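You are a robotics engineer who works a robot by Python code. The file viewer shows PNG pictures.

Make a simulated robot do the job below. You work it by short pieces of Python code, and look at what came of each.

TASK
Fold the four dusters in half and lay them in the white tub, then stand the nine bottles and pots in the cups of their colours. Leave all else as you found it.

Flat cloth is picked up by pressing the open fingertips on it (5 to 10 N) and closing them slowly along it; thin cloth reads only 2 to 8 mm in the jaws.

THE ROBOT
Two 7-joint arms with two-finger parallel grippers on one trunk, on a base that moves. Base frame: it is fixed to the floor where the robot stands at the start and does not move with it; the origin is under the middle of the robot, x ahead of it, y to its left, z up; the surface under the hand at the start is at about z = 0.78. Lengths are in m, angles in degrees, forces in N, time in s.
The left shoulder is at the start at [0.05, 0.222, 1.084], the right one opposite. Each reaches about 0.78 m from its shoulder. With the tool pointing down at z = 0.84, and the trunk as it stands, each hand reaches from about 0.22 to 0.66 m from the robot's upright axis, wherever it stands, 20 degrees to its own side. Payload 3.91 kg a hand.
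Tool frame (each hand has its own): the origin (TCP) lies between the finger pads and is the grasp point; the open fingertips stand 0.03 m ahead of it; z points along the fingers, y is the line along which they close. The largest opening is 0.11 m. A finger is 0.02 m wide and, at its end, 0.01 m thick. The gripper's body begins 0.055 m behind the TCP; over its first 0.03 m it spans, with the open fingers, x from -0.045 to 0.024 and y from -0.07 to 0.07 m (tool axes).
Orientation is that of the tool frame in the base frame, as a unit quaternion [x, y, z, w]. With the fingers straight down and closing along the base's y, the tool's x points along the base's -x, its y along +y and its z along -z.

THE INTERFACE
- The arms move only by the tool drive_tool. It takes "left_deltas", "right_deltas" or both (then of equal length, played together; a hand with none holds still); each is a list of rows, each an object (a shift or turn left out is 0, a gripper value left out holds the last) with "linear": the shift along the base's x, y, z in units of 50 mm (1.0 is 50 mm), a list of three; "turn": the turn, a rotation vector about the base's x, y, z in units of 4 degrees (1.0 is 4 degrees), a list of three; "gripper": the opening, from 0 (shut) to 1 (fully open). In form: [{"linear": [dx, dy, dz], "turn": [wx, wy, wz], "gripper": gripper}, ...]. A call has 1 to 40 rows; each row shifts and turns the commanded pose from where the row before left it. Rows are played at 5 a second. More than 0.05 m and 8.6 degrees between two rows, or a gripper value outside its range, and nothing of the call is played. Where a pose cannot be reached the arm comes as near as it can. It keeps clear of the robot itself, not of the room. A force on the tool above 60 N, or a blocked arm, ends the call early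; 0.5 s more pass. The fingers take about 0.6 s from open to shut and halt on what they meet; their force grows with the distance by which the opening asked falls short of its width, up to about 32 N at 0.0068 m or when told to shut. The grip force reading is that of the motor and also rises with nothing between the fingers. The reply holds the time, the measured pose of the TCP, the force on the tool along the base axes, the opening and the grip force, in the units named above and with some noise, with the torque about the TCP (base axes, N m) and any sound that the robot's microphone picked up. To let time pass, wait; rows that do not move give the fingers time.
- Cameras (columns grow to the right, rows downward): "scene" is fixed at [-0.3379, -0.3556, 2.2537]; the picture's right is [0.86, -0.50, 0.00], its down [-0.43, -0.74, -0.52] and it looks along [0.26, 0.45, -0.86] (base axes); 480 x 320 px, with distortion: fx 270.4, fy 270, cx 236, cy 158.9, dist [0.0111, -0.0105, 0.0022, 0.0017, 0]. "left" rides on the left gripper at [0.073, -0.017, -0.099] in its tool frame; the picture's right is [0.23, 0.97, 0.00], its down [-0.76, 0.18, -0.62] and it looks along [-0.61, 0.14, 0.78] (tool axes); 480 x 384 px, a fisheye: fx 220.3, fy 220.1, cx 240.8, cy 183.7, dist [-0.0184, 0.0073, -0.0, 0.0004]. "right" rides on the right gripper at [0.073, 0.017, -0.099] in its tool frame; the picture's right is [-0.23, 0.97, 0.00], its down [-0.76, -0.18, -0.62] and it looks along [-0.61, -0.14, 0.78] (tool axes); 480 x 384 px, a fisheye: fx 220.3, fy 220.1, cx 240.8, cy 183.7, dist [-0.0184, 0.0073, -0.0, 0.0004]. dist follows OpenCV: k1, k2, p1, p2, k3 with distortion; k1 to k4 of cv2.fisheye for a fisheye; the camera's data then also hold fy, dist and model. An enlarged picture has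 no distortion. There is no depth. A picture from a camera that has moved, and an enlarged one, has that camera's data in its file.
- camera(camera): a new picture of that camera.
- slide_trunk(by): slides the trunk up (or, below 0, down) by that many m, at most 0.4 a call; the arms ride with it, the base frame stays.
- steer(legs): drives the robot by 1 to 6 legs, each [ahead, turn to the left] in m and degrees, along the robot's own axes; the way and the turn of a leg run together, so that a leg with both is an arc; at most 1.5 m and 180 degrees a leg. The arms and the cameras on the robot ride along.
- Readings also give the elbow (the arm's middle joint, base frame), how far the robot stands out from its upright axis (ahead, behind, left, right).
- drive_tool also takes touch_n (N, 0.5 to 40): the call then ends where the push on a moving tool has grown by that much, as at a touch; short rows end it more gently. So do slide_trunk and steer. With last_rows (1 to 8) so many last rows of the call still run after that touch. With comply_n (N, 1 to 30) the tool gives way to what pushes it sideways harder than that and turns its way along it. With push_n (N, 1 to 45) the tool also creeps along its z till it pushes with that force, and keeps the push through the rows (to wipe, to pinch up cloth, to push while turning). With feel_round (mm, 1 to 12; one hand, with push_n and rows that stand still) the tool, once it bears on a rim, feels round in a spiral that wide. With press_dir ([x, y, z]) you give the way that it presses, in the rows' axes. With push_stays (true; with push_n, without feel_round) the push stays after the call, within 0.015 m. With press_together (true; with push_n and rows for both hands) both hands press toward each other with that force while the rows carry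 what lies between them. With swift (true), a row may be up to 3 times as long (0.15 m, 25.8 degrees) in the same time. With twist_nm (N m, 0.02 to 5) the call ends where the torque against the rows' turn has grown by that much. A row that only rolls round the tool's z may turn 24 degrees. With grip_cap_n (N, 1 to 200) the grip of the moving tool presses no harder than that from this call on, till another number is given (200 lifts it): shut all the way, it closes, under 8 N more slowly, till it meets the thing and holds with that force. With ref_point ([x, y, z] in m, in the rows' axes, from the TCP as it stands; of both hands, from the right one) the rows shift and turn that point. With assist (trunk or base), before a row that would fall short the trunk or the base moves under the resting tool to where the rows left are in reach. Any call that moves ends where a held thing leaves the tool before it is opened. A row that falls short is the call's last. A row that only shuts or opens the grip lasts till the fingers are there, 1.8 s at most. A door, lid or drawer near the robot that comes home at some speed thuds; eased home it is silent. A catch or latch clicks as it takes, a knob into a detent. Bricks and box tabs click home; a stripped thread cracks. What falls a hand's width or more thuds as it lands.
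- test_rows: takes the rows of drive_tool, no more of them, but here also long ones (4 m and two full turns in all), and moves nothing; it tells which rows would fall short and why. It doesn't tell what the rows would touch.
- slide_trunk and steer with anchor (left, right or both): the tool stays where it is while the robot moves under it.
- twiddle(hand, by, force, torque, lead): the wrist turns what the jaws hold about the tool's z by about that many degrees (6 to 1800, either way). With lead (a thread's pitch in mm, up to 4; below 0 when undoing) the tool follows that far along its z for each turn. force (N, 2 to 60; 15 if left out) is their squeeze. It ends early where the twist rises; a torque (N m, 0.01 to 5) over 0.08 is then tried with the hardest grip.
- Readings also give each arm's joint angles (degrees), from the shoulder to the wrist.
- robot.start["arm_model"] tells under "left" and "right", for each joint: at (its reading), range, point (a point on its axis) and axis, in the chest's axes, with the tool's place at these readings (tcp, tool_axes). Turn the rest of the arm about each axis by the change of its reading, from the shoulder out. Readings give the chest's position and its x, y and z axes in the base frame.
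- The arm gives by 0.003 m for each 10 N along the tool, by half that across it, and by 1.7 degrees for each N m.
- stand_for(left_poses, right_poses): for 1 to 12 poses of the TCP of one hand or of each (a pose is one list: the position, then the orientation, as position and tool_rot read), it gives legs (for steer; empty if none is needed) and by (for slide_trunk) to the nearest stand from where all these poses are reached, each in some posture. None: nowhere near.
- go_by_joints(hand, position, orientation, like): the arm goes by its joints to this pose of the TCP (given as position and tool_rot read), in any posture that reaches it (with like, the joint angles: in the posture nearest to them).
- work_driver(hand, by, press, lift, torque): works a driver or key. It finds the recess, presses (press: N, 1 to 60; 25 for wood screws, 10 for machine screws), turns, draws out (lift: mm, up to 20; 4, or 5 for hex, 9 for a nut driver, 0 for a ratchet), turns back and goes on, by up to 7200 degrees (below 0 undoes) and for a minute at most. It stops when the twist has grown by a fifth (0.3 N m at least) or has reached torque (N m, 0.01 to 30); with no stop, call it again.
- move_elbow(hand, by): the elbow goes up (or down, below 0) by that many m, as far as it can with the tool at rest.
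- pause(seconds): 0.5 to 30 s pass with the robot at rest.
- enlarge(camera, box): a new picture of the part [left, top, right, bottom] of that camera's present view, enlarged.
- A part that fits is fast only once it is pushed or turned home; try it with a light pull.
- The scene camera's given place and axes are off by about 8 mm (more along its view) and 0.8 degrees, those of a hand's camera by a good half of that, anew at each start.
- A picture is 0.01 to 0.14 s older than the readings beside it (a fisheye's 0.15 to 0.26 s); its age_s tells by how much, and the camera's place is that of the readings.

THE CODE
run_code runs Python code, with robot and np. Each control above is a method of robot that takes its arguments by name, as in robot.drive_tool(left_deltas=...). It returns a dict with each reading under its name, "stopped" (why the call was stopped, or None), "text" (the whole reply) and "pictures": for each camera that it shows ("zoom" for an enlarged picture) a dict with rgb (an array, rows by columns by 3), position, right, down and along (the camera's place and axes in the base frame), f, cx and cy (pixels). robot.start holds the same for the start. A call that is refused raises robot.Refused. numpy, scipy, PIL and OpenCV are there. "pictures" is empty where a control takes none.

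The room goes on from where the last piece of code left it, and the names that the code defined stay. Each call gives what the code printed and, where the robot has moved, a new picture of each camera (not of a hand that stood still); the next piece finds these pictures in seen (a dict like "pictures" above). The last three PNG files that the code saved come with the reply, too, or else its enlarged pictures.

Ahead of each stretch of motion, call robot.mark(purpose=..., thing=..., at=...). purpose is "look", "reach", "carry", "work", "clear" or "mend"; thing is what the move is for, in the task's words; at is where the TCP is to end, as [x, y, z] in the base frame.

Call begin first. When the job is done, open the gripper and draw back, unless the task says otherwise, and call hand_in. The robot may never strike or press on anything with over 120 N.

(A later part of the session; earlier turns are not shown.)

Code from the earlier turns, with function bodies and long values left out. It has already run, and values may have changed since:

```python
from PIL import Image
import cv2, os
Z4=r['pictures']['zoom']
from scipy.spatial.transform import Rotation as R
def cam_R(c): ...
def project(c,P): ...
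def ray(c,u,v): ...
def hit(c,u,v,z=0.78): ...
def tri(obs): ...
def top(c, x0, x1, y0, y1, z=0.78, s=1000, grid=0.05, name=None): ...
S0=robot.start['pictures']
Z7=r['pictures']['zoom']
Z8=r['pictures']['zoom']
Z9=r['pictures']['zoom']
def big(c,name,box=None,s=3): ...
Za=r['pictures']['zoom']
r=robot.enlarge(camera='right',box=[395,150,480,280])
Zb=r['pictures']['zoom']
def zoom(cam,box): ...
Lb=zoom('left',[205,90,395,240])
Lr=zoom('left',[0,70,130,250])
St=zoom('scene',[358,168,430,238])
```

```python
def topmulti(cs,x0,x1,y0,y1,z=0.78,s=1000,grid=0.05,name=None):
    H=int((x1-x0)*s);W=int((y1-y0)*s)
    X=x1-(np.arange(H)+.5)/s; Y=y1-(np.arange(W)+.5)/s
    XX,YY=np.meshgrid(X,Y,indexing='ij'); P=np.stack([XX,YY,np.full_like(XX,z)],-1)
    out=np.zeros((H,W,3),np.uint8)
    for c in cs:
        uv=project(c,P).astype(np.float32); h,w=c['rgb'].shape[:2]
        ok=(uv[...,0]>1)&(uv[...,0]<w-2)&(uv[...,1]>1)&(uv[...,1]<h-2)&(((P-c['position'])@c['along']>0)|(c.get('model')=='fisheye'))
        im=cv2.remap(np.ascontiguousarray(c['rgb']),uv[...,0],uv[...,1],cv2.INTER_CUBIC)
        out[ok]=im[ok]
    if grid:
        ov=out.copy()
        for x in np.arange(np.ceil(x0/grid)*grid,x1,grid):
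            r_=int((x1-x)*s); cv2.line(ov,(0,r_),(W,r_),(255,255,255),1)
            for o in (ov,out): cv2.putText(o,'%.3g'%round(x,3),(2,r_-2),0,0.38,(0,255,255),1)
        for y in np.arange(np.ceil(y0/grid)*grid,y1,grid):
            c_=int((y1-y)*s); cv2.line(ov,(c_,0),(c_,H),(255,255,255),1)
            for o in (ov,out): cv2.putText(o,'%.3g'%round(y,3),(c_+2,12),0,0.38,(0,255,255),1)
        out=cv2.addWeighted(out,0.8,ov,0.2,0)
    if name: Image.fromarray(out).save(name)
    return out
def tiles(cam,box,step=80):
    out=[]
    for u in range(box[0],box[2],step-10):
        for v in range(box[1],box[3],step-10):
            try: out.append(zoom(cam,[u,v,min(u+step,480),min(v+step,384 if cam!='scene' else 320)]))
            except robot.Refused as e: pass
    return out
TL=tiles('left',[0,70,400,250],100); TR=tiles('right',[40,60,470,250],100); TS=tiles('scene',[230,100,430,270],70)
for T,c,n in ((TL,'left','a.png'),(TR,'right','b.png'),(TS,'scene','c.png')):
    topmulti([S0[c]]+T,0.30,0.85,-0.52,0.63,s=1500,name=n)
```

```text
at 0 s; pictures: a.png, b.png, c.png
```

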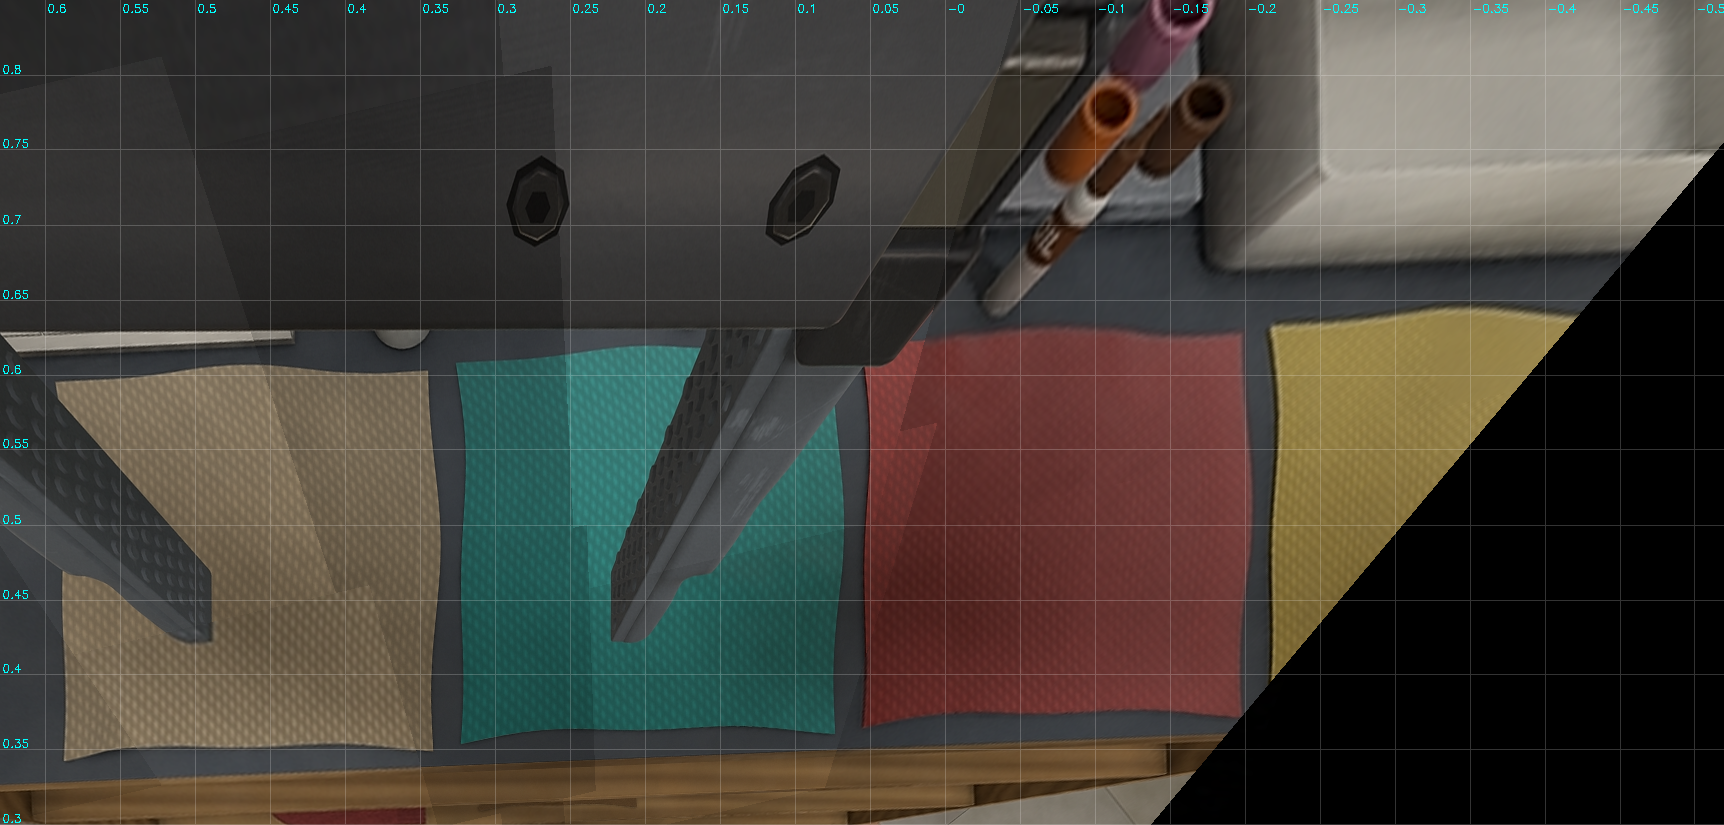

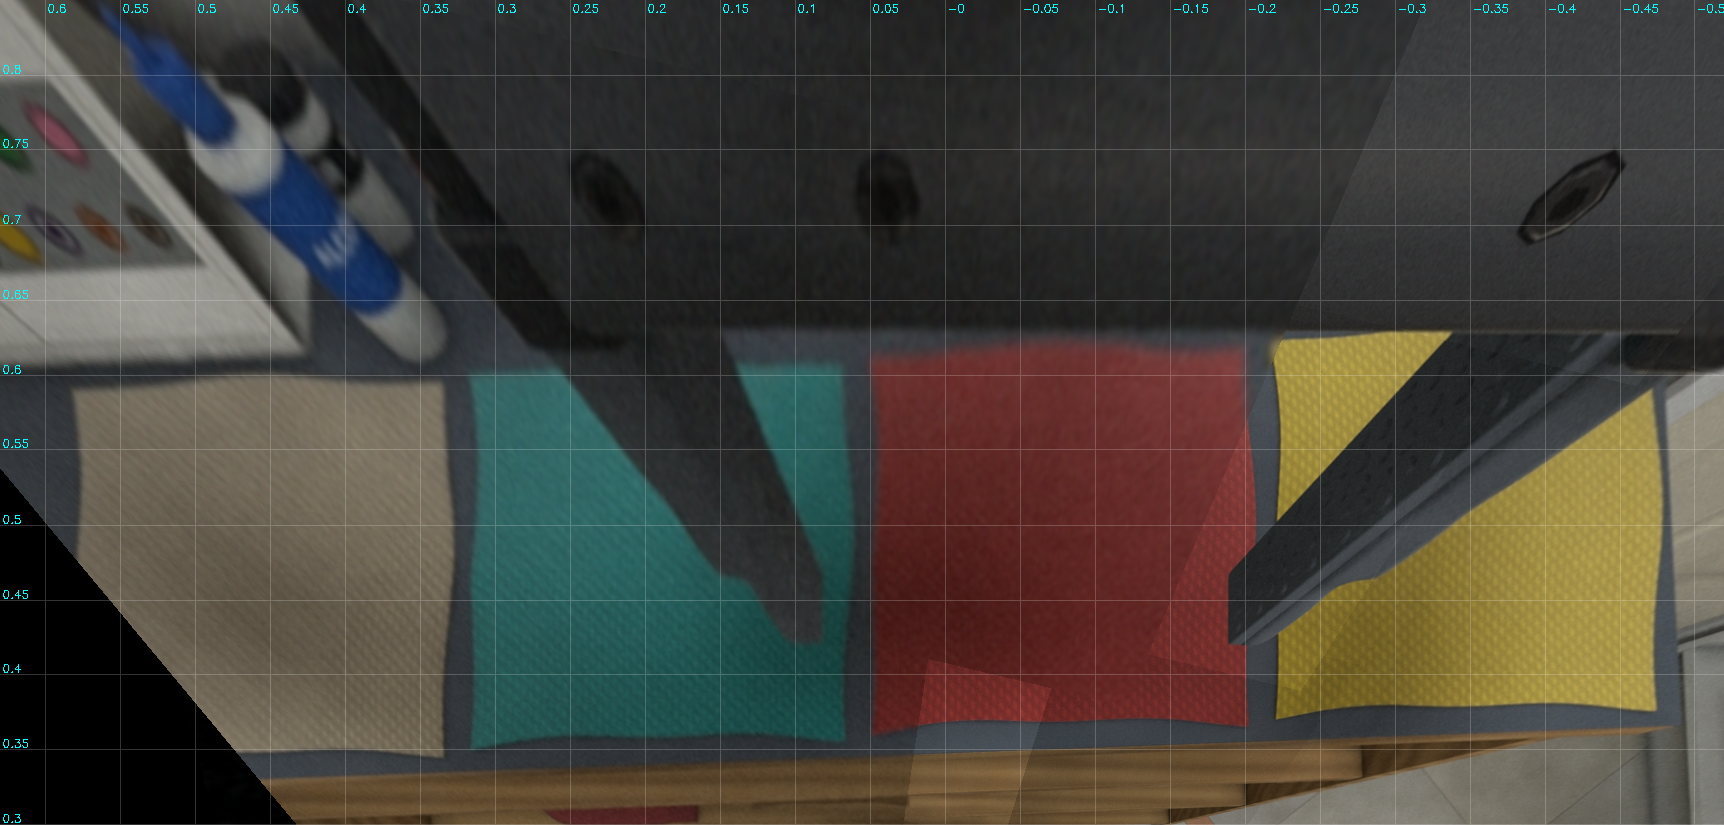

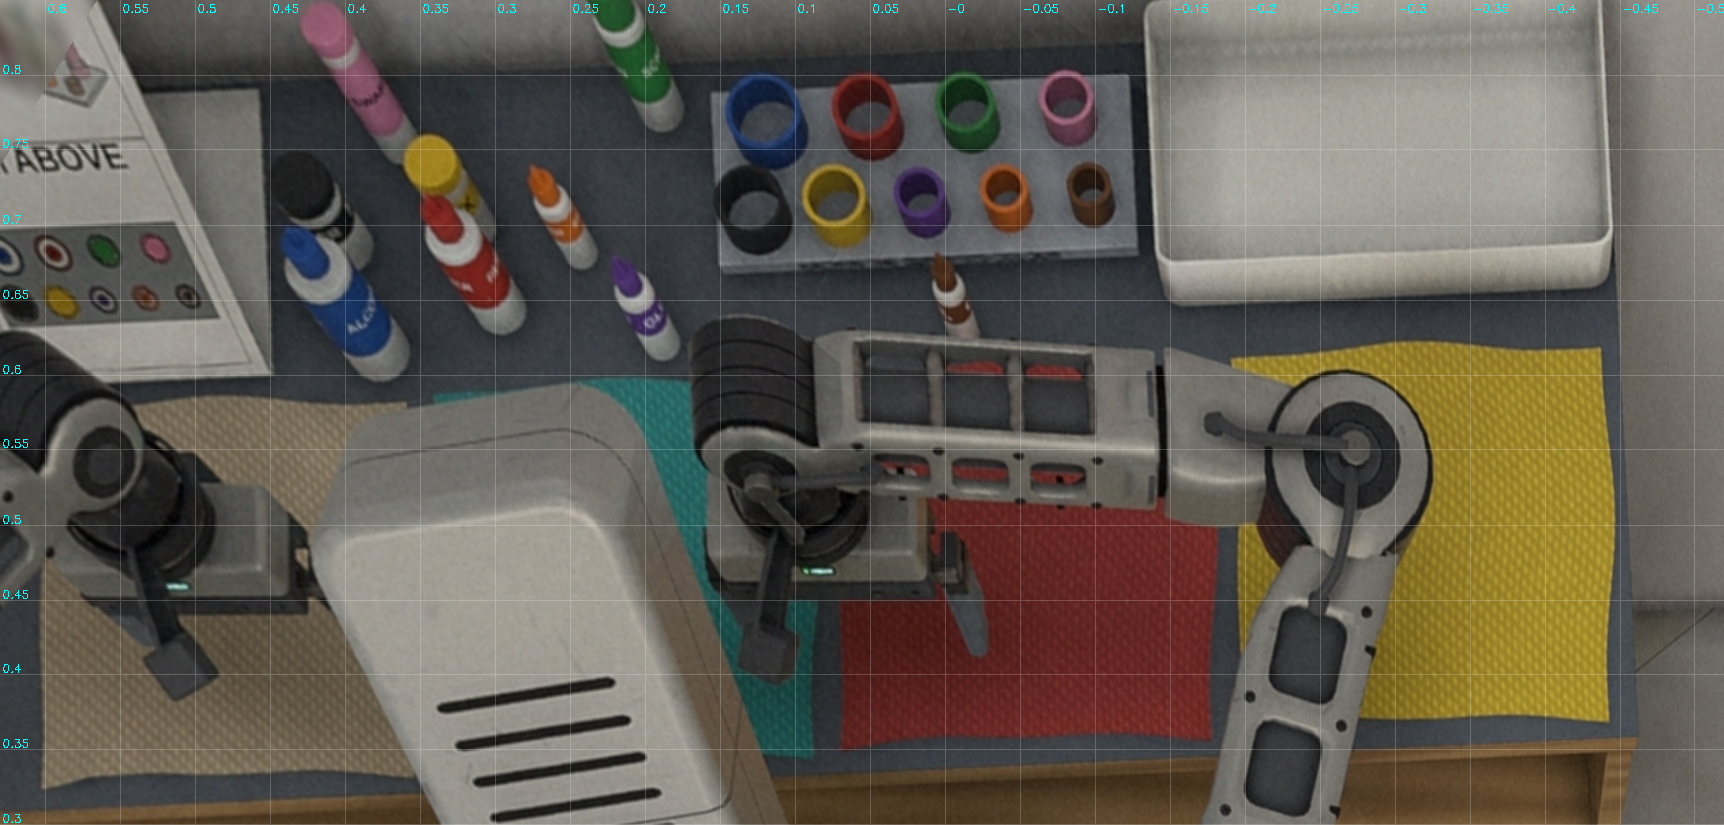

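```python
from scipy.optimize import least_squares
def tp(u,v,s=1500,x1=0.85,y1=0.63,z=0.78): return np.array([x1-(v+.5)/s,y1-(u+.5)/s,z])
O={'left':dict(bFL=(56,382),bFR=(428,371),bNL=(64,761),bNR=(433,751),tFL=(456,363),tNL=(461,744),tNR=(835,734),rNL=(863,727),rNR=(1243,717),rFR=(1242,333),yFL=(1269,325)),
'right':dict(bFL=(72,390),bFR=(444,381),bNR=(444,757),tFL=(469,372),tFR=(843,364),tNL=(472,750),tNR=(845,741),rFL=(869,353),rFR=(1245,349),rNL=(873,734),rNR=(1248,727),yFL=(1272,341),yNL=(1276,719),yNR=(1657,711),tab=(1678,727)),
'scene':dict(bFR=(406,403),bNL=(42,788),tFL=(433,395),tNR=(813,757),rNL=(841,751),rNR=(1212,740),yFL=(1231,358),yFR=(1601,348),yNR=(1609,722),tab=(1637,738))}
FT={'left':[((211,607),+1),((611,607),-1)],'right':[((823,607),+1),((1228,607),-1)]}
names=sorted({k for o in O.values() for k in o})
cams=['left','right','scene']
def corr(c,p):
    # p: offset in the camera's own axes (3), rotvec in camera's own axes (3)
    Rc=cam_R(c); d=dict(c); d['position']=c['position']+p[:3]@Rc
    Rn=R.from_rotvec(p[3:]).as_matrix().T@Rc
    d['right'],d['down'],d['along']=Rn; return d
def res(v):
    out=[]; zt=v[18]; pts={n:np.array([v[19+2*i],v[20+2*i],zt]) for i,n in enumerate(names)}
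    for i,cn in enumerate(cams):
        p=v[6*i:6*i+6]; c=corr(S0[cn],p)
        sp,sr=(0.006,0.010) if cn=='scene' else (0.003,0.006)
        out+=list(p[:3]/sp)+list(p[3:]/sr)
        for n,(u,w) in O[cn].items():
            out+=list((project(c,pts[n])-project(S0[cn],tp(u,w)))/(0.25 if cn=='scene' else 0.4))
        if cn!='scene':
            Rt_=R.from_quat(robot.start[cn+'_tool_rot']); P=np.array(robot.start[cn+'_position'])
            for (u,w),sg in FT[cn]:
                out+=list((project(c,P+Rt_.apply([0,sg*0.055,0.03]))-project(S0[cn],tp(u,w)))/1.2)
    out.append((zt-0.781)/0.01)
    return np.array(out)
v0=np.zeros(19+2*len(names)); v0[18]=0.78
for i,n in enumerate(names):
    for cn in cams[::-1]:
        if n in O[cn]: v0[19+2*i:21+2*i]=tp(*O[cn][n])[:2]
sol=least_squares(res,v0); v=sol.x
print('cost',sol.cost,'z',v[18]); CAL={cn:v[6*i:6*i+6].copy() for i,cn in enumerate(cams)}
for cn in cams: print(cn,np.round(CAL[cn][:3]*1000,1),np.round(np.degrees(CAL[cn][3:]),2))
PT={n:v[19+2*i:21+2*i] for i,n in enumerate(names)}
for n in names: print(n,np.round(PT[n],4))
C=lambda c,cn: corr(c,CAL[cn])
cs=C(St,'scene'); cl=C(Za,'left')
h2=lambda u,v,s:( (u+.5)/s-.5,(v+.5)/s-.5)
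print('rim NL',tri([(cs,*h2(275,217,2.5)),(cl,*h2(300,109,2))]))
print('rim FL',tri([(cs,*h2(495,64,2.5)),(cl,*h2(398,211,2))]))
for z in (0.825,0.83,0.835):
    print(z,[np.round(hit(cs,*h2(u,w,2.5),z),3) for u,w in [(270,216),(495,58),(973,517),(740,704)]])
print([np.round(hit(cs,*h2(u,w,2.5),0.78),3) for u,w in [(238,258),(700,728)]])
cs0=C(S0['scene'],'scene')
print('wall',[np.round(hit(cs0,*project(S0['scene'],tp(u,w)),0.78),3) for u,w in [(1130,45),(500,68)]])
```

```text
cost 8.312346930425775 z 0.7799017985513087
left [-2.7 -1.6 -1.7] [0.32 0.16 0.26]
right [ 3.2 -1.2  0.7] [-0.07  0.31  0.03]
scene [-0.1  0.9 -7.4] [-0.15  0.62  0.26]
bFL [0.5908 0.5893]
bFR [0.5968 0.3411]
bNL [0.3394 0.5855]
bNR [0.3452 0.3388]
rFL [0.615  0.0559]
rFR [ 0.6178 -0.1942]
rNL [0.3607 0.0525]
rNR [ 0.3661 -0.1966]
tFL [0.6021 0.323 ]
tFR [0.6076 0.0732]
tNL [0.3499 0.3201]
tNR [0.3561 0.0711]
tab [ 0.3663 -0.481 ]
yFL [ 0.623  -0.2119]
yFR [ 0.6286 -0.4598]
yNL [ 0.3713 -0.2149]
yNR [ 0.3768 -0.4636]
rim NL (array([ 0.65847493, -0.16964177,  0.82460493]), [np.float64(0.0023), np.float64(0.0023)])
rim FL (array([ 0.82340535, -0.16337686,  0.82642068]), [np.float64(0.0003), np.float64(0.0003)])
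0.825 [array([ 0.659, -0.167,  0.825]), array([ 0.828, -0.16 ,  0.825]), array([ 0.838, -0.459,  0.825]), array([ 0.668, -0.465,  0.825])]
0.83 [array([ 0.656, -0.168,  0.83 ]), array([ 0.824, -0.161,  0.83 ]), array([ 0.834, -0.459,  0.83 ]), array([ 0.664, -0.465,  0.83 ])]
0.835 [array([ 0.652, -0.168,  0.835]), array([ 0.819, -0.162,  0.835]), array([ 0.83 , -0.459,  0.835]), array([ 0.661, -0.464,  0.835])]
[array([ 0.658, -0.17 ,  0.78 ]), array([ 0.673, -0.467,  0.78 ])]
wall [array([ 0.835, -0.145,  0.78 ]), array([0.821, 0.277, 0.78 ])]
at 0 s; pictures: none, as the robot has not moved
```

```python
AM=robot.start['arm_model']
def fk(h,q):
    m=AM[h]; Rm=np.eye(3); t=np.zeros(3); pts=[]
    for i in range(7):
        p=np.array(m['point'][i]); a=np.array(m['axis'][i]); a=a/np.linalg.norm(a)
        pts.append(Rm@p+t)
        Ri=R.from_rotvec(a*np.radians(q[i]-m['at'][i])).as_matrix()
        t=t+Rm@(p-Ri@p); Rm=Rm@Ri
    return Rm@np.array(m['tcp'])+t, Rm@np.array(m['tool_axes']).T, pts
def ik(h,P,Rt,base=(0,0,0),cz=1.0843,q0=None,w=0.0005):
    Rb=R.from_euler('z',base[2],degrees=True).as_matrix()
    Pc=Rb.T@(np.array(P)-[base[0],base[1],cz]); Rc=Rb.T@Rt.as_matrix()
    m=AM[h]; lo,hi=np.array(m['range']).T; q0=np.array(m['at'] if q0 is None else q0,float)
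    def f(q):
        p,Rm,_=fk(h,q); return np.r_[(p-Pc)*10,R.from_matrix(Rm@Rc.T).as_rotvec(),w*np.radians(q-q0)]
    s=least_squares(f,np.clip(q0,lo+2.1,hi-2.1),bounds=(lo+2,hi-2)); e=f(s.x)
    pts=[Rb@p+[base[0],base[1],cz] for p in fk(h,s.x)[2]]
    return s.x,np.linalg.norm(e[:3])/10,np.degrees(np.linalg.norm(e[3:6])),pts
for h in ('left','right'):
    p=np.array(AM[h]['point']); print(np.linalg.norm(p[3]-p[1]),np.linalg.norm(p[5]-p[3]))
    for e in (2,10,20,30,40):
        q=list(AM[h]['at']); q[3]=e; pp=fk(h,q)[2]; print(e,np.round(np.linalg.norm(pp[5]-pp[1]),4),end='; ')
    print()
DOWN=R.from_quat([0,1,0,0])
def ori(yaw=0,pitch=0,az=0):
    # tool down, turned by yaw about z; then leaned by pitch so that fingers point toward azimuth az
    ax=np.array([np.sin(np.radians(az)),-np.cos(np.radians(az)),0])
    return R.from_rotvec(ax*np.radians(pitch))*R.from_euler('z',yaw,degrees=True)*DOWN
print(ori(0,30,0).apply([0,0,1]), ori(90).apply([1,0,0]))
TH=2.3; EX=np.array([np.cos(np.radians(TH)),np.sin(np.radians(TH)),0]); EY=np.array([-EX[1],EX[0],0])
DC={k:np.r_[np.mean([PT[k[0]+c] for c in ('FL','FR','NL','NR')],0),0.78]+0.003*EX for k in ('beige','teal','red','yellow')}
print(DC)
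print(robot.stand_for(left_poses=[list(DC['beige']+0.09*EY+[0,0,0.03])+list(ori(-90+TH).as_quat())],right_poses=[list(DC['beige']-0.09*EY+[0,0,0.03])+list(ori(90+TH).as_quat())])['text'])
TUB=np.array([0.745,-0.314,0.78])
print(robot.stand_for(left_poses=[list(TUB-0.06*EX+0.09*EY+[0,0,0.05])+list(ori(-90+TH).as_quat())],right_poses=[list(TUB-0.06*EX-0.09*EY+[0,0,0.05])+list(ori(90+TH).as_quat())])['text'])
# shelf and the sign
print('left wall',hit(C(S0['left'],'left'),447,160,0.78))
print('shelf front edge', [[np.round(hit(cs0,u,v,z),2) for u,v in [(255,11),(460,181)]] for z in (1.3,1.4,1.5)])
print('shelf back edge', [[np.round(hit(cs0,u,v,z),2) for u,v in [(320,10),(435,82)]] for z in (1.3,1.4,1.5)])
c4=C(Z4,'scene'); cb=C(Zb,'right'); print('sign top right',tri([(c4,358,163),(cb,*h2(872,487,2))]))
```

```text
0.29831436438763725 0.28870852083026577
2 0.5863; 10 0.5869; 20 0.5837; 30 0.5761; 40 0.564; 
0.29829173639241163 0.2887633979575666
2 0.5863; 10 0.5869; 20 0.5837; 30 0.5761; 40 0.564; 
[ 0.5        0.        -0.8660254] [-2.22044605e-16 -1.00000000e+00  0.00000000e+00]
{'beige': array([0.47107491, 0.46381193, 0.78      ]), 'teal': array([0.48195022, 0.19696798, 0.78      ]), 'red': array([ 0.49290458, -0.07048887,  0.78      ]), 'yellow': array([ 0.50292577, -0.33742788,  0.78      ])}
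legs: None
by: None
legs: None
by: None
left wall [0.31612926 0.83260043 0.78      ]
shelf front edge [[array([0.61, 0.99, 1.3 ]), array([ 0.67, -0.4 ,  1.3 ])], [array([0.51, 0.85, 1.4 ]), array([ 0.57, -0.4 ,  1.4 ])], [array([0.41, 0.71, 1.5 ]), array([ 0.46, -0.39,  1.5 ])]]
shelf back edge [[array([0.96, 0.8 , 1.3 ]), array([1.05, 0.01, 1.3 ])], [array([0.83, 0.68, 1.4 ]), array([ 0.91, -0.02,  1.4 ])], [array([0.69, 0.56, 1.5 ]), array([ 0.76, -0.06,  1.5 ])]]
sign top right (array([0.76428551, 0.43682662, 1.04242305]), [np.float64(0.0004), np.float64(0.0004)])
at 0 s; pictures: scene
```

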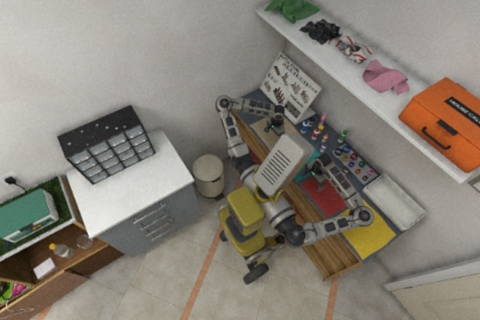

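```python
def pose(P,Rt): return [float(x) for x in list(P)+list(Rt.as_quat())]
c=np.array([0.45,0,0.81])
for yl,yr in ((0,0),(-90,90),(90,-90),(90,90),(-90,-90)):
    for d in (0.08,0.09,0.10,0.115):
        r=robot.stand_for(left_poses=[pose(c+[0,d,0],ori(yl))],right_poses=[pose(c-[0,d,0],ori(yr))])
        print(yl,yr,d,r['text'].replace('\n','; '))
for yl in (0,-90,90):
    print(yl,robot.stand_for(left_poses=[pose(DC['beige']+0.09*EY+[0,0,0.03],ori(yl))])['text'].replace('\n','; '),'|',robot.stand_for(right_poses=[pose(DC['beige']-0.09*EY+[0,0,0.03],ori(yl))])['text'].replace('\n','; '))
```

```text
0 0 0.08 legs: []; by: 0.0
0 0 0.09 legs: []; by: 0.0
0 0 0.1 legs: []; by: 0.0
0 0 0.115 legs: []; by: 0.0
-90 90 0.08 legs: []; by: 0.0
-90 90 0.09 legs: []; by: 0.0
-90 90 0.1 legs: []; by: 0.0
-90 90 0.115 legs: []; by: 0.0
90 -90 0.08 legs: []; by: 0.0
90 -90 0.09 legs: []; by: 0.0
90 -90 0.1 legs: []; by: 0.0
90 -90 0.115 legs: []; by: 0.0
90 90 0.08 legs: []; by: 0.0
90 90 0.09 legs: []; by: 0.0
90 90 0.1 legs: []; by: 0.0
90 90 0.115 legs: []; by: 0.0
-90 -90 0.08 legs: []; by: 0.0
-90 -90 0.09 legs: []; by: 0.0
-90 -90 0.1 legs: []; by: 0.0
-90 -90 0.115 legs: []; by: 0.0
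0 legs: [[0.0, -90.0], [-0.15, 0.0], [0.0, 90.0]]; by: 0.0 | legs: [[0.0, -90.0], [-0.075, 0.0], [0.0, 150.0]]; by: 0.0
-90 legs: [[0.0, -90.0], [-0.15, 0.0], [0.0, 90.0]]; by: 0.0 | legs: [[0.0, -90.0], [-0.075, 0.0], [0.0, 150.0]]; by: 0.0
90 legs: [[0.0, -90.0], [-0.15, 0.0], [0.0, 90.0]]; by: 0.0 | legs: [[0.0, -90.0], [-0.075, 0.0], [0.0, 150.0]]; by: 0.0
at 0 s; pictures: scene
```

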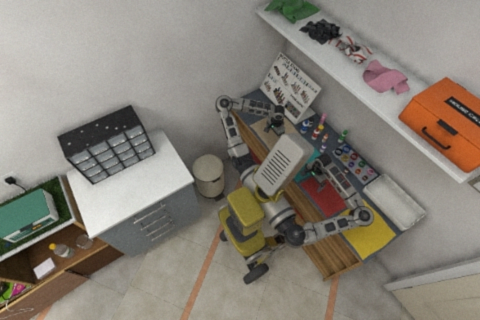

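```python
ST=dict(robot.start)
def cur(h): return np.array(ST[h+'_position'],float), R.from_quat(ST[h+'_tool_rot'])
def longrows(h,wps,start=None):
    P,Q=start or cur(h); rows=[]
    for p,q in wps:
        rows.append({'linear':[float(x) for x in (np.array(p)-P)/0.05],'turn':[float(x) for x in np.degrees((q*Q.inv()).as_rotvec())/4]}); P,Q=np.array(p),q
    return rows
def test(L=None,Rr=None):
    kw={}
    if L: kw['left_deltas']=longrows('left',L)
    if Rr: kw['right_deltas']=longrows('right',Rr)
    r=robot.test_rows(**kw); return r
for yl,yr in ((-90,90),(90,-90),(-90,-90),(90,90)):
    for d in (0.08,0.095):
        c=np.array([0.40,0.0,0.81])
        r=test([(c+[0,d+0.05,0.1],ori(yl)),(c+[0,d,0],ori(yl))],[(c-[0,d+0.05,-0.1],ori(yr)),(c-[0,d,0],ori(yr))]); print(yl,yr,d,r['text'])
print(r.keys())
for x in (0.58,0.60,0.61,0.62,0.63,0.64):
    print(x,test([([x,0.222,0.81],ori(0))])['text'])
```

```text
-90 90 0.08 left hand would fall short: row 2 (row 2: joint 1, 2 at its end (1 is at the shoulder); short by 0.091 m and 0.0 degrees; another posture of the arm reaches the last pose; with assist the robot looks for a place from which the rows are in reach)
right hand would fall short: row 1, 2 (row 1: joint 7 at its end (1 is at the shoulder); short by 0.033 m and 20.0 degrees; another posture of the arm reaches the last pose; with assist the robot looks for a place from which the rows are in reach)
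-90 90 0.095 left hand would fall short: row 2 (row 2: joint 1, 2 at its end (1 is at the shoulder); short by 0.074 m and 0.0 degrees; another posture of the arm reaches the last pose; with assist the robot looks for a place from which the rows are in reach)
right hand would fall short: row 1, 2 (row 1: joint 7 at its end (1 is at the shoulder); short by 0.038 m and 21.0 degrees; another posture of the arm reaches the last pose; with assist the robot looks for a place from which the rows are in reach)
90 -90 0.08 left hand would fall short: row 2 (row 2: joint 1, 2 at its end (1 is at the shoulder); short by 0.091 m and 0.0 degrees; another posture of the arm reaches the last pose; with assist the robot looks for a place from which the rows are in reach)
90 -90 0.095 left hand would fall short: row 2 (row 2: joint 1, 2 at its end (1 is at the shoulder); short by 0.074 m and 0.0 degrees; another posture of the arm reaches the last pose; with assist the robot looks for a place from which the rows are in reach)
-90 -90 0.08 left hand would fall short: row 2 (row 2: joint 1, 2 at its end (1 is at the shoulder); short by 0.091 m and 0.0 degrees; another posture of the arm reaches the last pose; with assist the robot looks for a place from which the rows are in reach)
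-90 -90 0.095 left hand would fall short: row 2 (row 2: joint 1, 2 at its end (1 is at the shoulder); short by 0.074 m and 0.0 degrees; another posture of the arm reaches the last pose; with assist the robot looks for a place from which the rows are in reach)
90 90 0.08 left hand would fall short: row 2 (row 2: joint 1, 2 at its end (1 is at the shoulder); short by 0.091 m and 0.0 degrees; another posture of the arm reaches the last pose; with assist the robot looks for a place from which the rows are in reach)
right hand would fall short: row 1, 2 (row 1: joint 7 at its end (1 is at the shoulder); short by 0.033 m and 20.0 degrees; another posture of the arm reaches the last pose; with assist the robot looks for a place from which the rows are in reach)
90 90 0.095 left hand would fall short: row 2 (row 2: joint 1, 2 at its end (1 is at the shoulder); short by 0.074 m and 0.0 degrees; another posture of the arm reaches the last pose; with assist the robot looks for a place from which the rows are in reach)
right hand would fall short: row 1, 2 (row 1: joint 7 at its end (1 is at the shoulder); short by 0.038 m and 21.0 degrees; another posture of the arm reaches the last pose; with assist the robot looks for a place from which the rows are in reach)
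dict_keys(['stopped', 'text', 'left hand would fall short', 'right hand would fall short', 'pictures'])
0.58 left hand would fall short: row 1 (row 1: joint 1, 2 at its end (1 is at the shoulder); short by 0.082 m and 0.0 degrees; another posture of the arm reaches the last pose; with assist the robot looks for a place from which the rows are in reach)
0.6 left hand would fall short: row 1 (row 1: joint 1, 2 at its end (1 is at the shoulder); short by 0.098 m and 0.0 degrees; another posture of the arm reaches the last pose; with assist the robot looks for a place from which the rows are in reach)
0.61 left hand would fall short: row 1 (row 1: joint 1, 2 at its end (1 is at the shoulder); short by 0.106 m and 0.0 degrees; another posture of the arm reaches the last pose; with assist the robot looks for a place from which the rows are in reach)
0.62 left hand would fall short: row 1 (row 1: joint 1, 2 at its end (1 is at the shoulder); short by 0.114 m and 0.0 degrees; another posture of the arm reaches the last pose; with assist the robot looks for a place from which the rows are in reach)
0.63 left hand would fall short: row 1 (row 1: joint 1, 2 at its end (1 is at the shoulder); short by 0.122 m and 0.0 degrees; another posture of the arm reaches the last pose; with assist the robot looks for a place from which the rows are in reach)
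0.64 left hand would fall short: row 1 (row 1: joint 1, 2 at its end (1 is at the shoulder); short by 0.13 m and 0.0 degrees; no clear posture reaches the last pose from here; it does with the base 0.1 m ahead and 0.0 to the left; it does with the tool turned by [21.0, -21.0, 0.0] degrees about the base axes; with assist the robot looks for a place from which the rows are in reach)
at 0 s; pictures: scene
```

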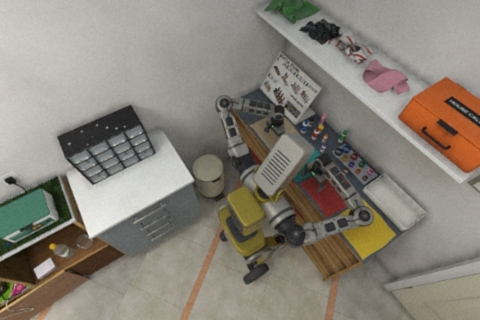

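```python
np.set_printoptions(precision=3,suppress=True,linewidth=170)
CZ=1.0843+0.08
YW=-90+TH
qL0=[80,20,70,90,90,-85,-40]; qR0=AM['right']['at']
def show(tag,h,P,Rt,base,q0):
    q,e,a,pts=ik(h,P,Rt,base,CZ,q0); print(tag,h,np.round(q),'err %.3f %.1f'%(e,a),'elbow',pts[3],'d %.3f'%np.linalg.norm(pts[5]-pts[1])); return q
for s3 in (70,-70):
    for s5 in (90,-90):
        show('try','left',[0.4,0.2,0.9],ori(0),(0,0,0),[80,20,s3,90,s5,-85,0])
A=(0.10,0.065,33); B=(0.16,-0.19,-5); B2=(0.16,-0.19,25)
qL0=[85,25,-75,90,90,-90,-40]
up=np.array([0,0,1.])
for tag,c,base,Rt in (('beige',DC['beige']+0.03*up,A,ori(YW)),('teal',DC['teal']+0.03*up,B2,ori(YW)),('red',DC['red']+0.03*up,B,ori(YW)),('yellow',DC['yellow']+0.03*up,B,ori(YW)),
    ('tubfar',TUB+0.043*EX+0.19*up,B,ori(YW,35,TH)),('tubnear',TUB-0.05*EX+0.045*up,B,ori(YW,25,TH))):
    show(tag,'left',c+0.097*EY,Rt,base,qL0); show(tag,'right',c-0.097*EY,Rt,base,qR0)
```

```text
try left [  39.   38.  -41.  113.   58. -113.   50.] err 0.000 0.0 elbow [0.215 0.397 0.987] d 0.358
try left [ 116.  -21.  145.  102. -107.  -67.  -62.] err 0.023 23.7 elbow [0.31  0.126 1.274] d 0.399
try left [ 67.  51. -77. 113.  75. -91.  60.] err 0.000 0.0 elbow [0.24  0.44  1.089] d 0.358
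try left [  39.   38.  -41.  113.   58. -113.   50.] err 0.000 0.0 elbow [0.215 0.397 0.987] d 0.358
beige left [ 72.  22. -87.  47.  80. -75. -95.] err 0.000 0.0 elbow [0.194 0.505 1.076] d 0.553
beige right [  71.   -3.  -94.   57. -105.   78.    3.] err 0.000 0.0 elbow [0.48  0.086 1.067] d 0.533
teal left [ 68.  48. -88.  78.  78. -73. -81.] err 0.000 0.0 elbow [0.203 0.306 1.086] d 0.479
teal right [  70.  -13.  -96.   58. -107.   79.    6.] err 0.000 0.0 elbow [ 0.506 -0.181  1.062] d 0.532
red left [ 59.  65. -92. 125.  62. -74. -18.] err 0.000 0.0 elbow [0.376 0.276 1.09 ] d 0.307
red right [  64.    6.  -94.   94. -116.   85.   -7.] err 0.000 0.0 elbow [ 0.456 -0.451  1.032] d 0.427
yellow left [ 63.  12. -93.  98.  63. -86.   5.] err 0.000 0.0 elbow [0.495 0.047 1.029] d 0.414
yellow right [  65.   54.  -93.  113. -113.   75.  -35.] err 0.000 0.0 elbow [ 0.344 -0.658  1.083] d 0.357
tubfar left [ 85.   9. -89.  67.  53. -74. -20.] err 0.000 0.0 elbow [0.526 0.027 1.138] d 0.511
tubfar right [  81.   30.  -83.   73. -120.   62.  -50.] err 0.000 0.0 elbow [ 0.442 -0.572  1.126] d 0.494
tubnear left [ 69.  11. -93.  76.  46. -74.  -9.] err 0.000 0.0 elbow [0.508 0.04  1.059] d 0.486
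tubnear right [  65.   37.  -85.   85. -128.   61.  -42.] err 0.000 0.0 elbow [ 0.403 -0.597  1.061] d 0.460
at 0 s; pictures: none, as the robot has not moved
```

```python
def jpath(h,qa,qb,base,cz):
    Rb=R.from_euler('z',base[2],degrees=True).as_matrix(); o=np.array([base[0],base[1],cz])
    for s in np.linspace(0,1,9):
        q=np.array(qa)*(1-s)+np.array(qb)*s; p,Rm,pts=fk(h,q); print('%.2f'%s,Rb@p+o,'z-axis',Rb@Rm[:,2],'wrist',Rb@pts[5]+o,'elbow',Rb@pts[3]+o)
qb=show('hover','left',DC['beige']+0.097*EY+0.19*up,ori(YW),A,[80,25,-87,55,85,-85,-90])
jpath('left',AM['left']['at'],qb,A,CZ)
cs_=C(S0['scene'],'scene')
for z in (0.85,0.9): print('cabinet',[hit(cs_,u,v,z) for u,v in [(193,180),(163,131),(92,238)]])
```

```text
hover left [ 87.  29. -85.  60.  86. -92. -90.] err 0.000 0.0 elbow [0.18  0.531 1.153] d 0.528
0.00 [0.202 0.519 1.075] z-axis [ 0.001  0.001 -1.   ] wrist [0.202 0.519 1.265] elbow [-0.084  0.519  1.307]
0.12 [0.188 0.574 1.067] z-axis [ 0.14  -0.06  -0.988] wrist [0.162 0.586 1.255] elbow [-0.12   0.525  1.255]
0.25 [0.185 0.611 1.037] z-axis [ 0.246 -0.138 -0.959] wrist [0.138 0.637 1.219] elbow [-0.131  0.533  1.197]
0.38 [0.203 0.627 0.995] z-axis [ 0.307 -0.228 -0.924] wrist [0.144 0.671 1.171] elbow [-0.113  0.544  1.142]
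0.50 [0.244 0.624 0.955] z-axis [ 0.312 -0.313 -0.897] wrist [0.185 0.684 1.126] elbow [-0.072  0.555  1.101]
0.62 [0.301 0.607 0.928] z-axis [ 0.262 -0.364 -0.894] wrist [0.251 0.676 1.098] elbow [-0.013  0.563  1.08 ]
0.75 [0.362 0.585 0.92 ] z-axis [ 0.172 -0.345 -0.923] wrist [0.33  0.65  1.095] elbow [0.054 0.563 1.082]
0.88 [0.419 0.567 0.933] z-axis [ 0.073 -0.227 -0.971] wrist [0.405 0.61  1.117] elbow [0.122 0.554 1.108]
1.00 [0.467 0.561 0.97 ] z-axis [-0. -0. -1.] wrist [0.467 0.561 1.16 ] elbow [0.18  0.531 1.153]
cabinet [array([-0.186,  0.367,  0.85 ]), array([-0.197,  0.785,  0.85 ]), array([-0.78 ,  0.333,  0.85 ])]
cabinet [array([-0.192,  0.341,  0.9  ]), array([-0.202,  0.744,  0.9  ]), array([-0.764,  0.308,  0.9  ])]
at 0 s; pictures: none, as the robot has not moved
```

```python
def upd(r,show=True):
    global ST
    for k,v in r.items():
        if k not in ('pictures','text'): ST[k]=v
    if show:
        print('t',r.get('time'),'stopped:',r.get('stopped'),'base',r.get('robot x, y, heading'),'chest',r.get('chest position'))
        for h in ('left','right'):
            if h+'_position' in r: print(' ',h,r[h+'_position'],r[h+'_tool_rot'],'F',r[h+'_force'],'w',r[h+'_grip_width'],'g',r[h+'_grip_force'],'q',r.get(h+'_joint angles'),'el',r.get(h+'_elbow'))
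        known={'stopped','text','time','pictures','trunk travel left (down, up)','robot x, y, heading','stands out','chest position','chest axes'}
        for k in r:
            if k not in known and not any(k==h+s for h in ('left','right') for s in ('_position','_tool_rot','_force','_wrist_torque','_grip_width','_grip_force','_joint angles','_elbow')): print('  *',k,r[k])
    return r
robot.mark(purpose='reach',thing='beige duster',at=[float(x) for x in DC['beige']+0.097*EY+0.03*up])
r=upd(robot.slide_trunk(by=0.08))
r=upd(robot.steer(legs=[[0.0,33]]))
print(r['text'])
KL=zoom('left',[70,0,330,110]); KR=zoom('right',[120,0,380,110])
```

```text
t 1.6 stopped: None base [0.0013, -0.0024, -0.1] chest [0.0001, 0.0, 1.1648]
  left [0.3327, 0.3249, 1.0739] [-0.002, 1.0, 0.0, 0.0] F [-2.7, -1.5, -0.5] w 0.11 g 0.0 q [-9.6, 118.5, 16.7, 122.6, 116.8, -79.7, 36.9] el [0.093, 0.481, 1.307]
  right [0.3417, -0.0194, 1.0731] [0.002, 1.0, 0.0, 0.0] F [1.5, -0.9, -2.5] w 0.11 g 0.1 q [98.1, 19.5, -79.1, 110.1, -78.0, 100.0, -87.4] el [0.334, -0.303, 1.209]
t 3.6 stopped: None base [-0.0011, 0.0012, 33.0] chest [0.0002, -0.0002, 1.1647]
  left [0.1021, 0.4536, 1.0742] [-0.285, 0.959, 0.0, 0.001] F [0.1, -1.3, -0.5] w 0.11 g 0.1 q [-9.4, 118.4, 16.5, 122.6, 116.8, -79.8, 36.8] el [-0.184, 0.454, 1.306]
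  right [0.297, 0.1692, 1.0744] [-0.282, 0.959, 0.0, 0.001] F [1.1, 1.6, -1.3] w 0.11 g 0.1 q [98.2, 19.4, -78.9, 110.1, -77.9, 100.1, -87.3] el [0.445, -0.072, 1.21]
time: 3.6
left_position: [0.1021, 0.4536, 1.0742]
left_tool_rot: [-0.285, 0.959, 0.0, 0.001]
left_force: [0.1, -1.3, -0.5]
left_wrist_torque: [0.12, 0.05, 0.02]
left_grip_width: 0.11
left_grip_force: 0.1
left_joint angles: [-9.4, 118.4, 16.5, 122.6, 116.8, -79.8, 36.8]
left_elbow: [-0.184, 0.454, 1.306]
right_position: [0.297, 0.1692, 1.0744]
right_tool_rot: [-0.282, 0.959, 0.0, 0.001]
right_force: [1.1, 1.6, -1.3]
right_wrist_torque: [-0.17, 0.2, -0.07]
right_grip_width: 0.11
right_grip_force: 0.1
right_joint angles: [98.2, 19.4, -78.9, 110.1, -77.9, 100.1, -87.3]
right_elbow: [0.445, -0.072, 1.21]
trunk travel left (down, up): [-0.407, 0.076]
robot x, y, heading: [-0.0011, 0.0012, 33.0]
stands out: [0.4, 0.29, 0.56, 0.36]
chest position: [0.0002, -0.0002, 1.1647]
chest axes: [[0.839, 0.5441, -0.0001], [-0.5441, 0.839, 0.0003], [0.0002, -0.0002, 1.0]]
at 4 s; pictures: scene, right, left, 105_zoom.png, 106_zoom.png
```

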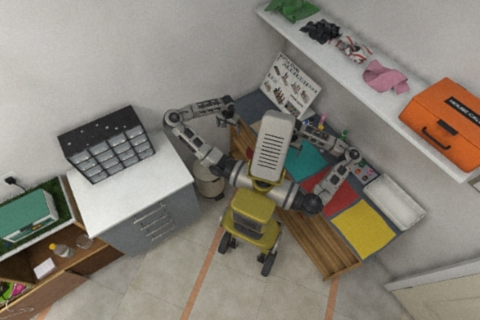

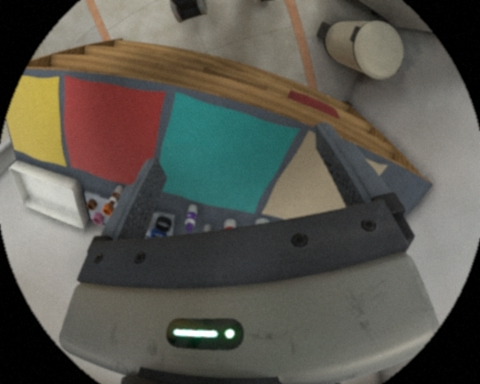

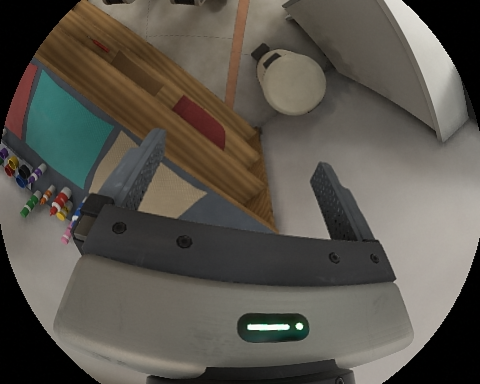

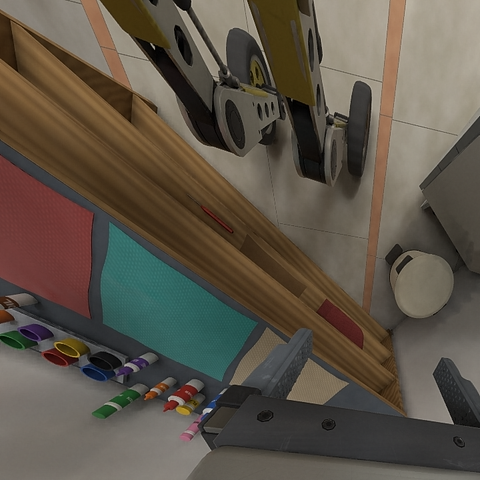

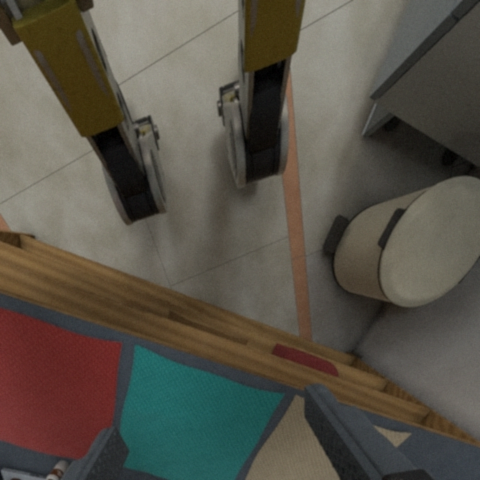

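```python
def tob(P,base): 
    return R.from_euler('z',-base[2],degrees=True).apply(np.array(P)-[base[0],base[1],0])
kl,kr=C(KL,'left'),C(KR,'right')
for a,b in (((243,155),(165,211)),((329,185),(285,172)),((298,175),(240,187))):
    P,e=tri([(kl,*a),(kr,*b)]); print(tob(P,(0,0,33)),e)
for a,b in (((228,164),(165,226)),((326,196),(292,186))):
    P,e=tri([(C(Z8,'left'),*a),(C(Z9,'right'),*b)]); print('before',P,e)
V1=dict(seen)
BL1=zoom('left',[0,135,95,250]); big(BL1,'a.png',s=2)
BR1=zoom('right',[5,150,135,240]); big(BR1,'b.png',s=2)
BR2=zoom('right',[135,190,275,250]); big(BR2,'c.png',s=2)
```

```text
[ 0.166 -0.082  0.428] [np.float64(0.001), np.float64(0.001)]
[0.176 0.16  0.48 ] [np.float64(0.001), np.float64(0.001)]
[0.175 0.076 0.471] [np.float64(0.0014), np.float64(0.0014)]
before [ 0.199 -0.079  0.43 ] [np.float64(0.0023), np.float64(0.0023)]
before [0.202 0.162 0.444] [np.float64(0.0017), np.float64(0.0017)]
at 4 s; pictures: a.png, b.png, c.png
```

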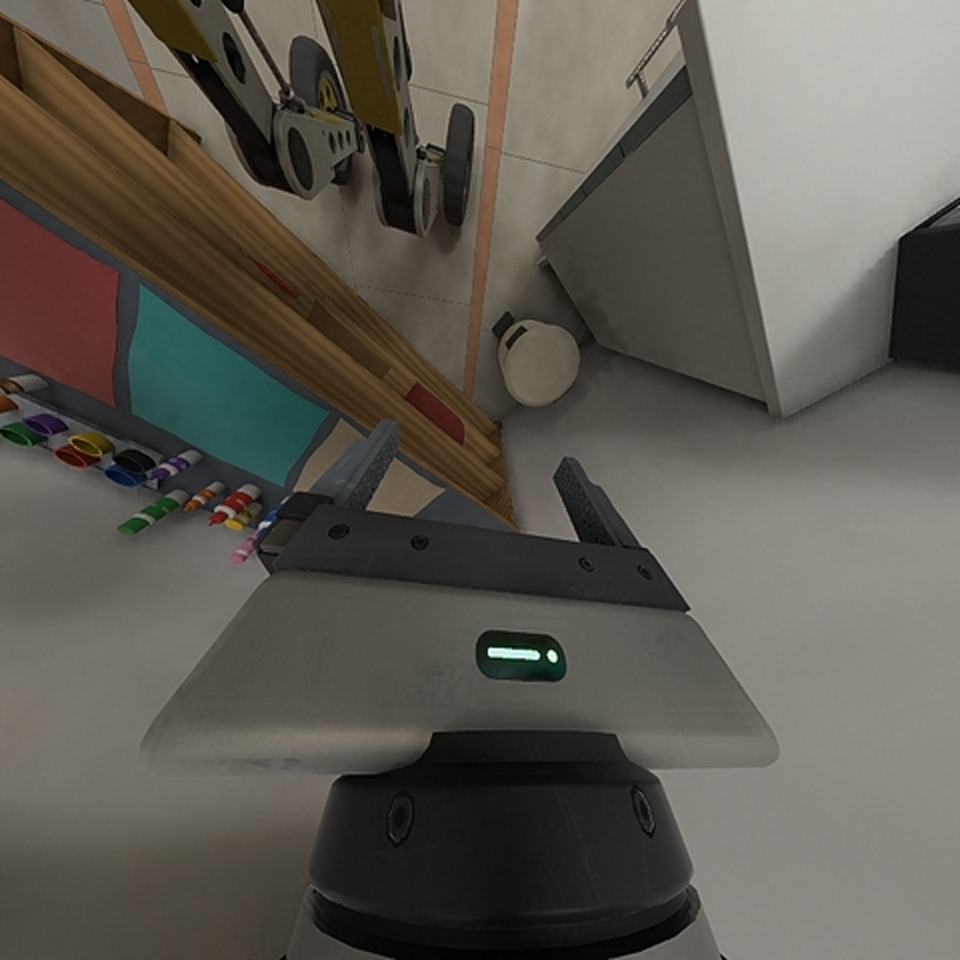

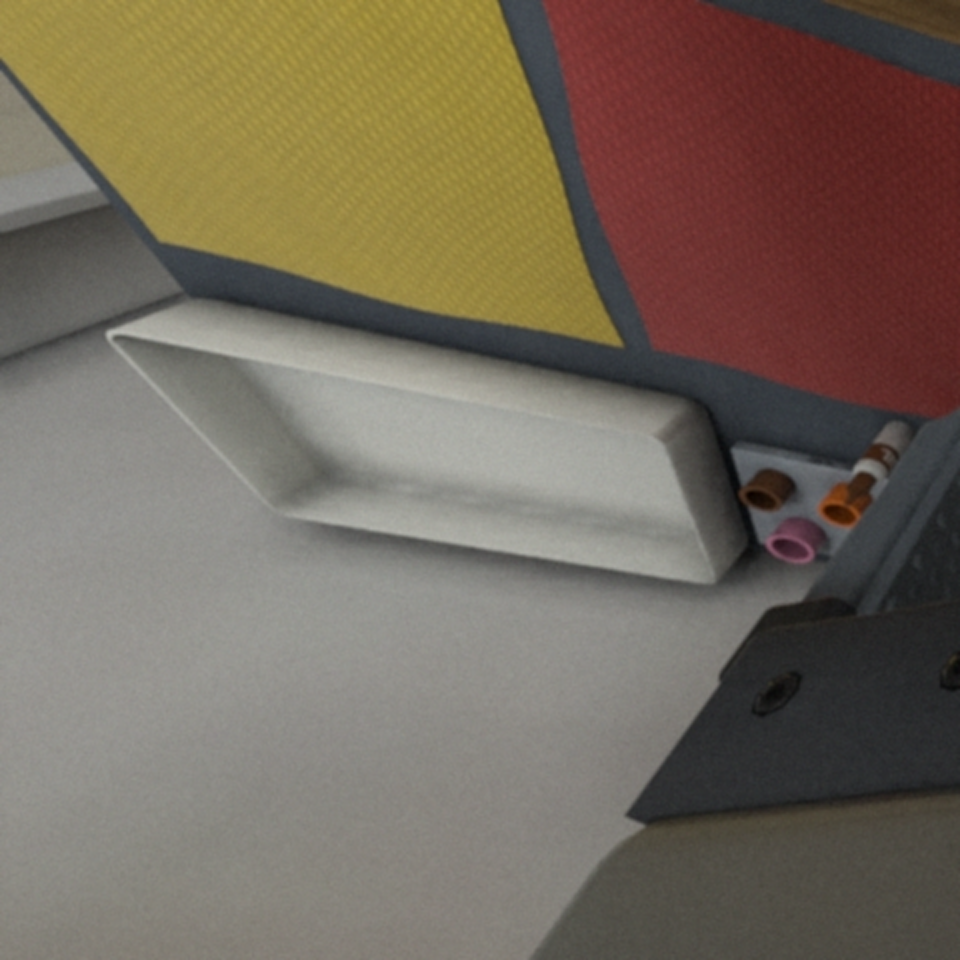

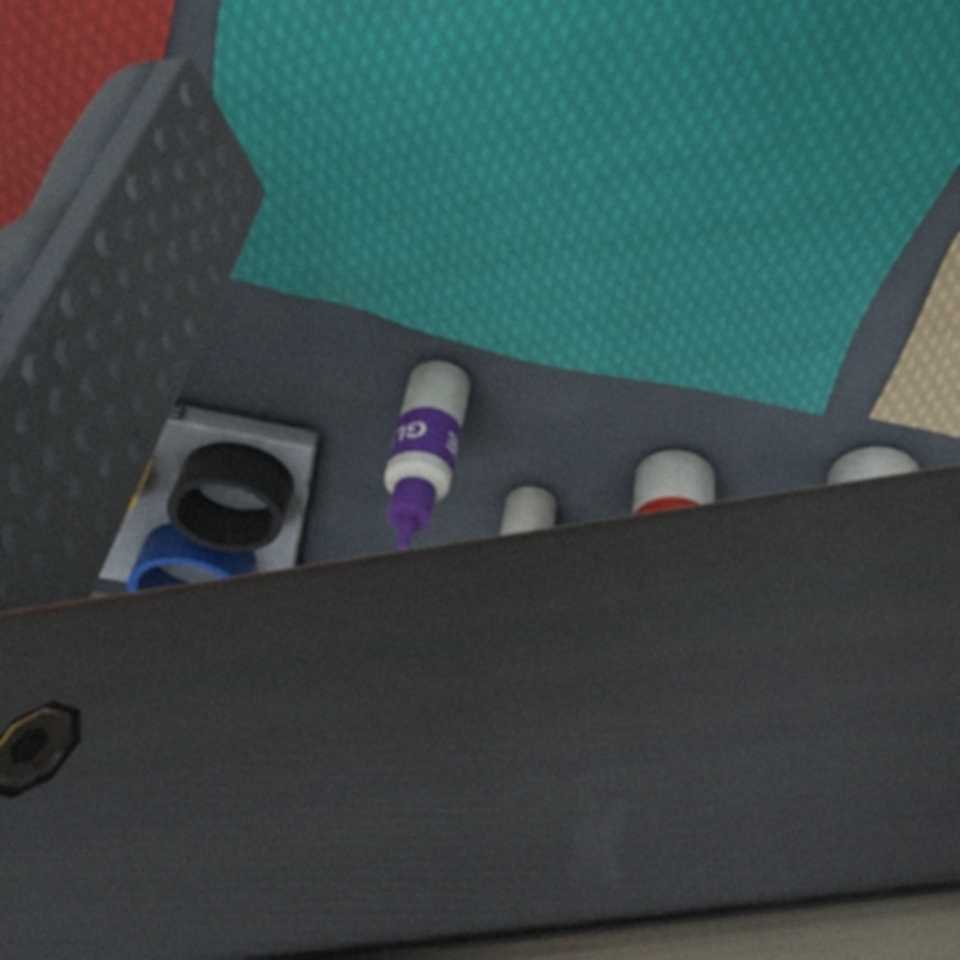

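```python
BL2=zoom('left',[15,160,85,230]); BS1=zoom('scene',[335,140,395,195])
r=upd(robot.steer(legs=[[0.105,-5]]))
base=ST['robot x, y, heading']
PL=DC['beige']+0.097*EY; PR=DC['beige']-0.097*EY
qb,e,a,pts=ik('left',PL+0.17*up,ori(YW),base,CZ,[85,29,-87,60,86,-92,-90]); print(qb,e,a)
show('pinch','left',PL+0.03*up,ori(YW),base,qb); show('pinch','right',PR+0.03*up,ori(YW),base,qR0)
jpath('left',ST['left_joint angles'],qb,base,CZ)
```

```text
t 8.0 stopped: stopped in leg 1: the robot was blocked (the scanner: something stands in the base's way); the commanded pose is now the measured one base [0.0581, 0.0373, 29.6] chest [0.0602, 0.037, 1.1647]
  left [0.1879, 0.4842, 1.0743] [-0.257, 0.966, 0.0, 0.001] F [-0.1, -0.9, -2.1] w 0.11 g 0.2 q [-9.4, 118.4, 16.5, 122.6, 116.8, -79.8, 36.8] el [-0.097, 0.501, 1.306]
  right [0.3661, 0.1891, 1.0744] [-0.255, 0.967, 0.0, 0.0] F [1.9, 1.7, -0.9] w 0.11 g 0.1 q [98.2, 19.4, -78.9, 110.1, -77.9, 100.1, -87.3] el [0.5, -0.061, 1.21]
  * stops so far 1
  * stopped in leg 1 the robot was blocked (the scanner: something stands in the base's way); the commanded pose is now the measured one
[  86.253   22.209  -86.092   38.871   85.891  -88.865 -100.712] 1.6687624816258337e-08 1.76265940435581e-05
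pinch left [  74.    7.  -92.    8.   92.  -73. -116.] err 0.000 0.4 elbow [0.233 0.41  1.081] d 0.587
pinch right [  71.  -21.  -90.   20. -103.   75.  -20.] err 0.001 0.9 elbow [0.372 0.104 1.075] d 0.584
0.00 [0.186 0.484 1.074] z-axis [ 0.  0. -1.] wrist [0.186 0.484 1.264] elbow [-0.099  0.502  1.306]
0.12 [0.179 0.553 1.067] z-axis [ 0.161 -0.073 -0.984] wrist [0.148 0.567 1.254] elbow [-0.135  0.511  1.25 ]
0.25 [0.176 0.601 1.032] z-axis [ 0.276 -0.157 -0.948] wrist [0.123 0.631 1.212] elbow [-0.143  0.52   1.188]
0.38 [0.194 0.623 0.98 ] z-axis [ 0.336 -0.251 -0.907] wrist [0.13  0.671 1.152] elbow [-0.121  0.529  1.13 ]
0.50 [0.237 0.621 0.928] z-axis [ 0.334 -0.341 -0.879] wrist [0.173 0.686 1.095] elbow [-0.074  0.536  1.087]
0.62 [0.296 0.601 0.893] z-axis [ 0.271 -0.395 -0.878] wrist [0.244 0.676 1.059] elbow [-0.009  0.537  1.067]
0.75 [0.358 0.577 0.881] z-axis [ 0.168 -0.373 -0.912] wrist [0.326 0.648 1.054] elbow [0.064 0.529 1.072]
0.88 [0.417 0.562 0.898] z-axis [ 0.065 -0.243 -0.968] wrist [0.404 0.608 1.082] elbow [0.133 0.51  1.1  ]
1.00 [0.467 0.561 0.95 ] z-axis [-0.  0. -1.] wrist [0.467 0.561 1.14 ] elbow [0.191 0.477 1.147]
at 8 s; pictures: scene, right, left, 111_zoom.png, 112_zoom.png
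```

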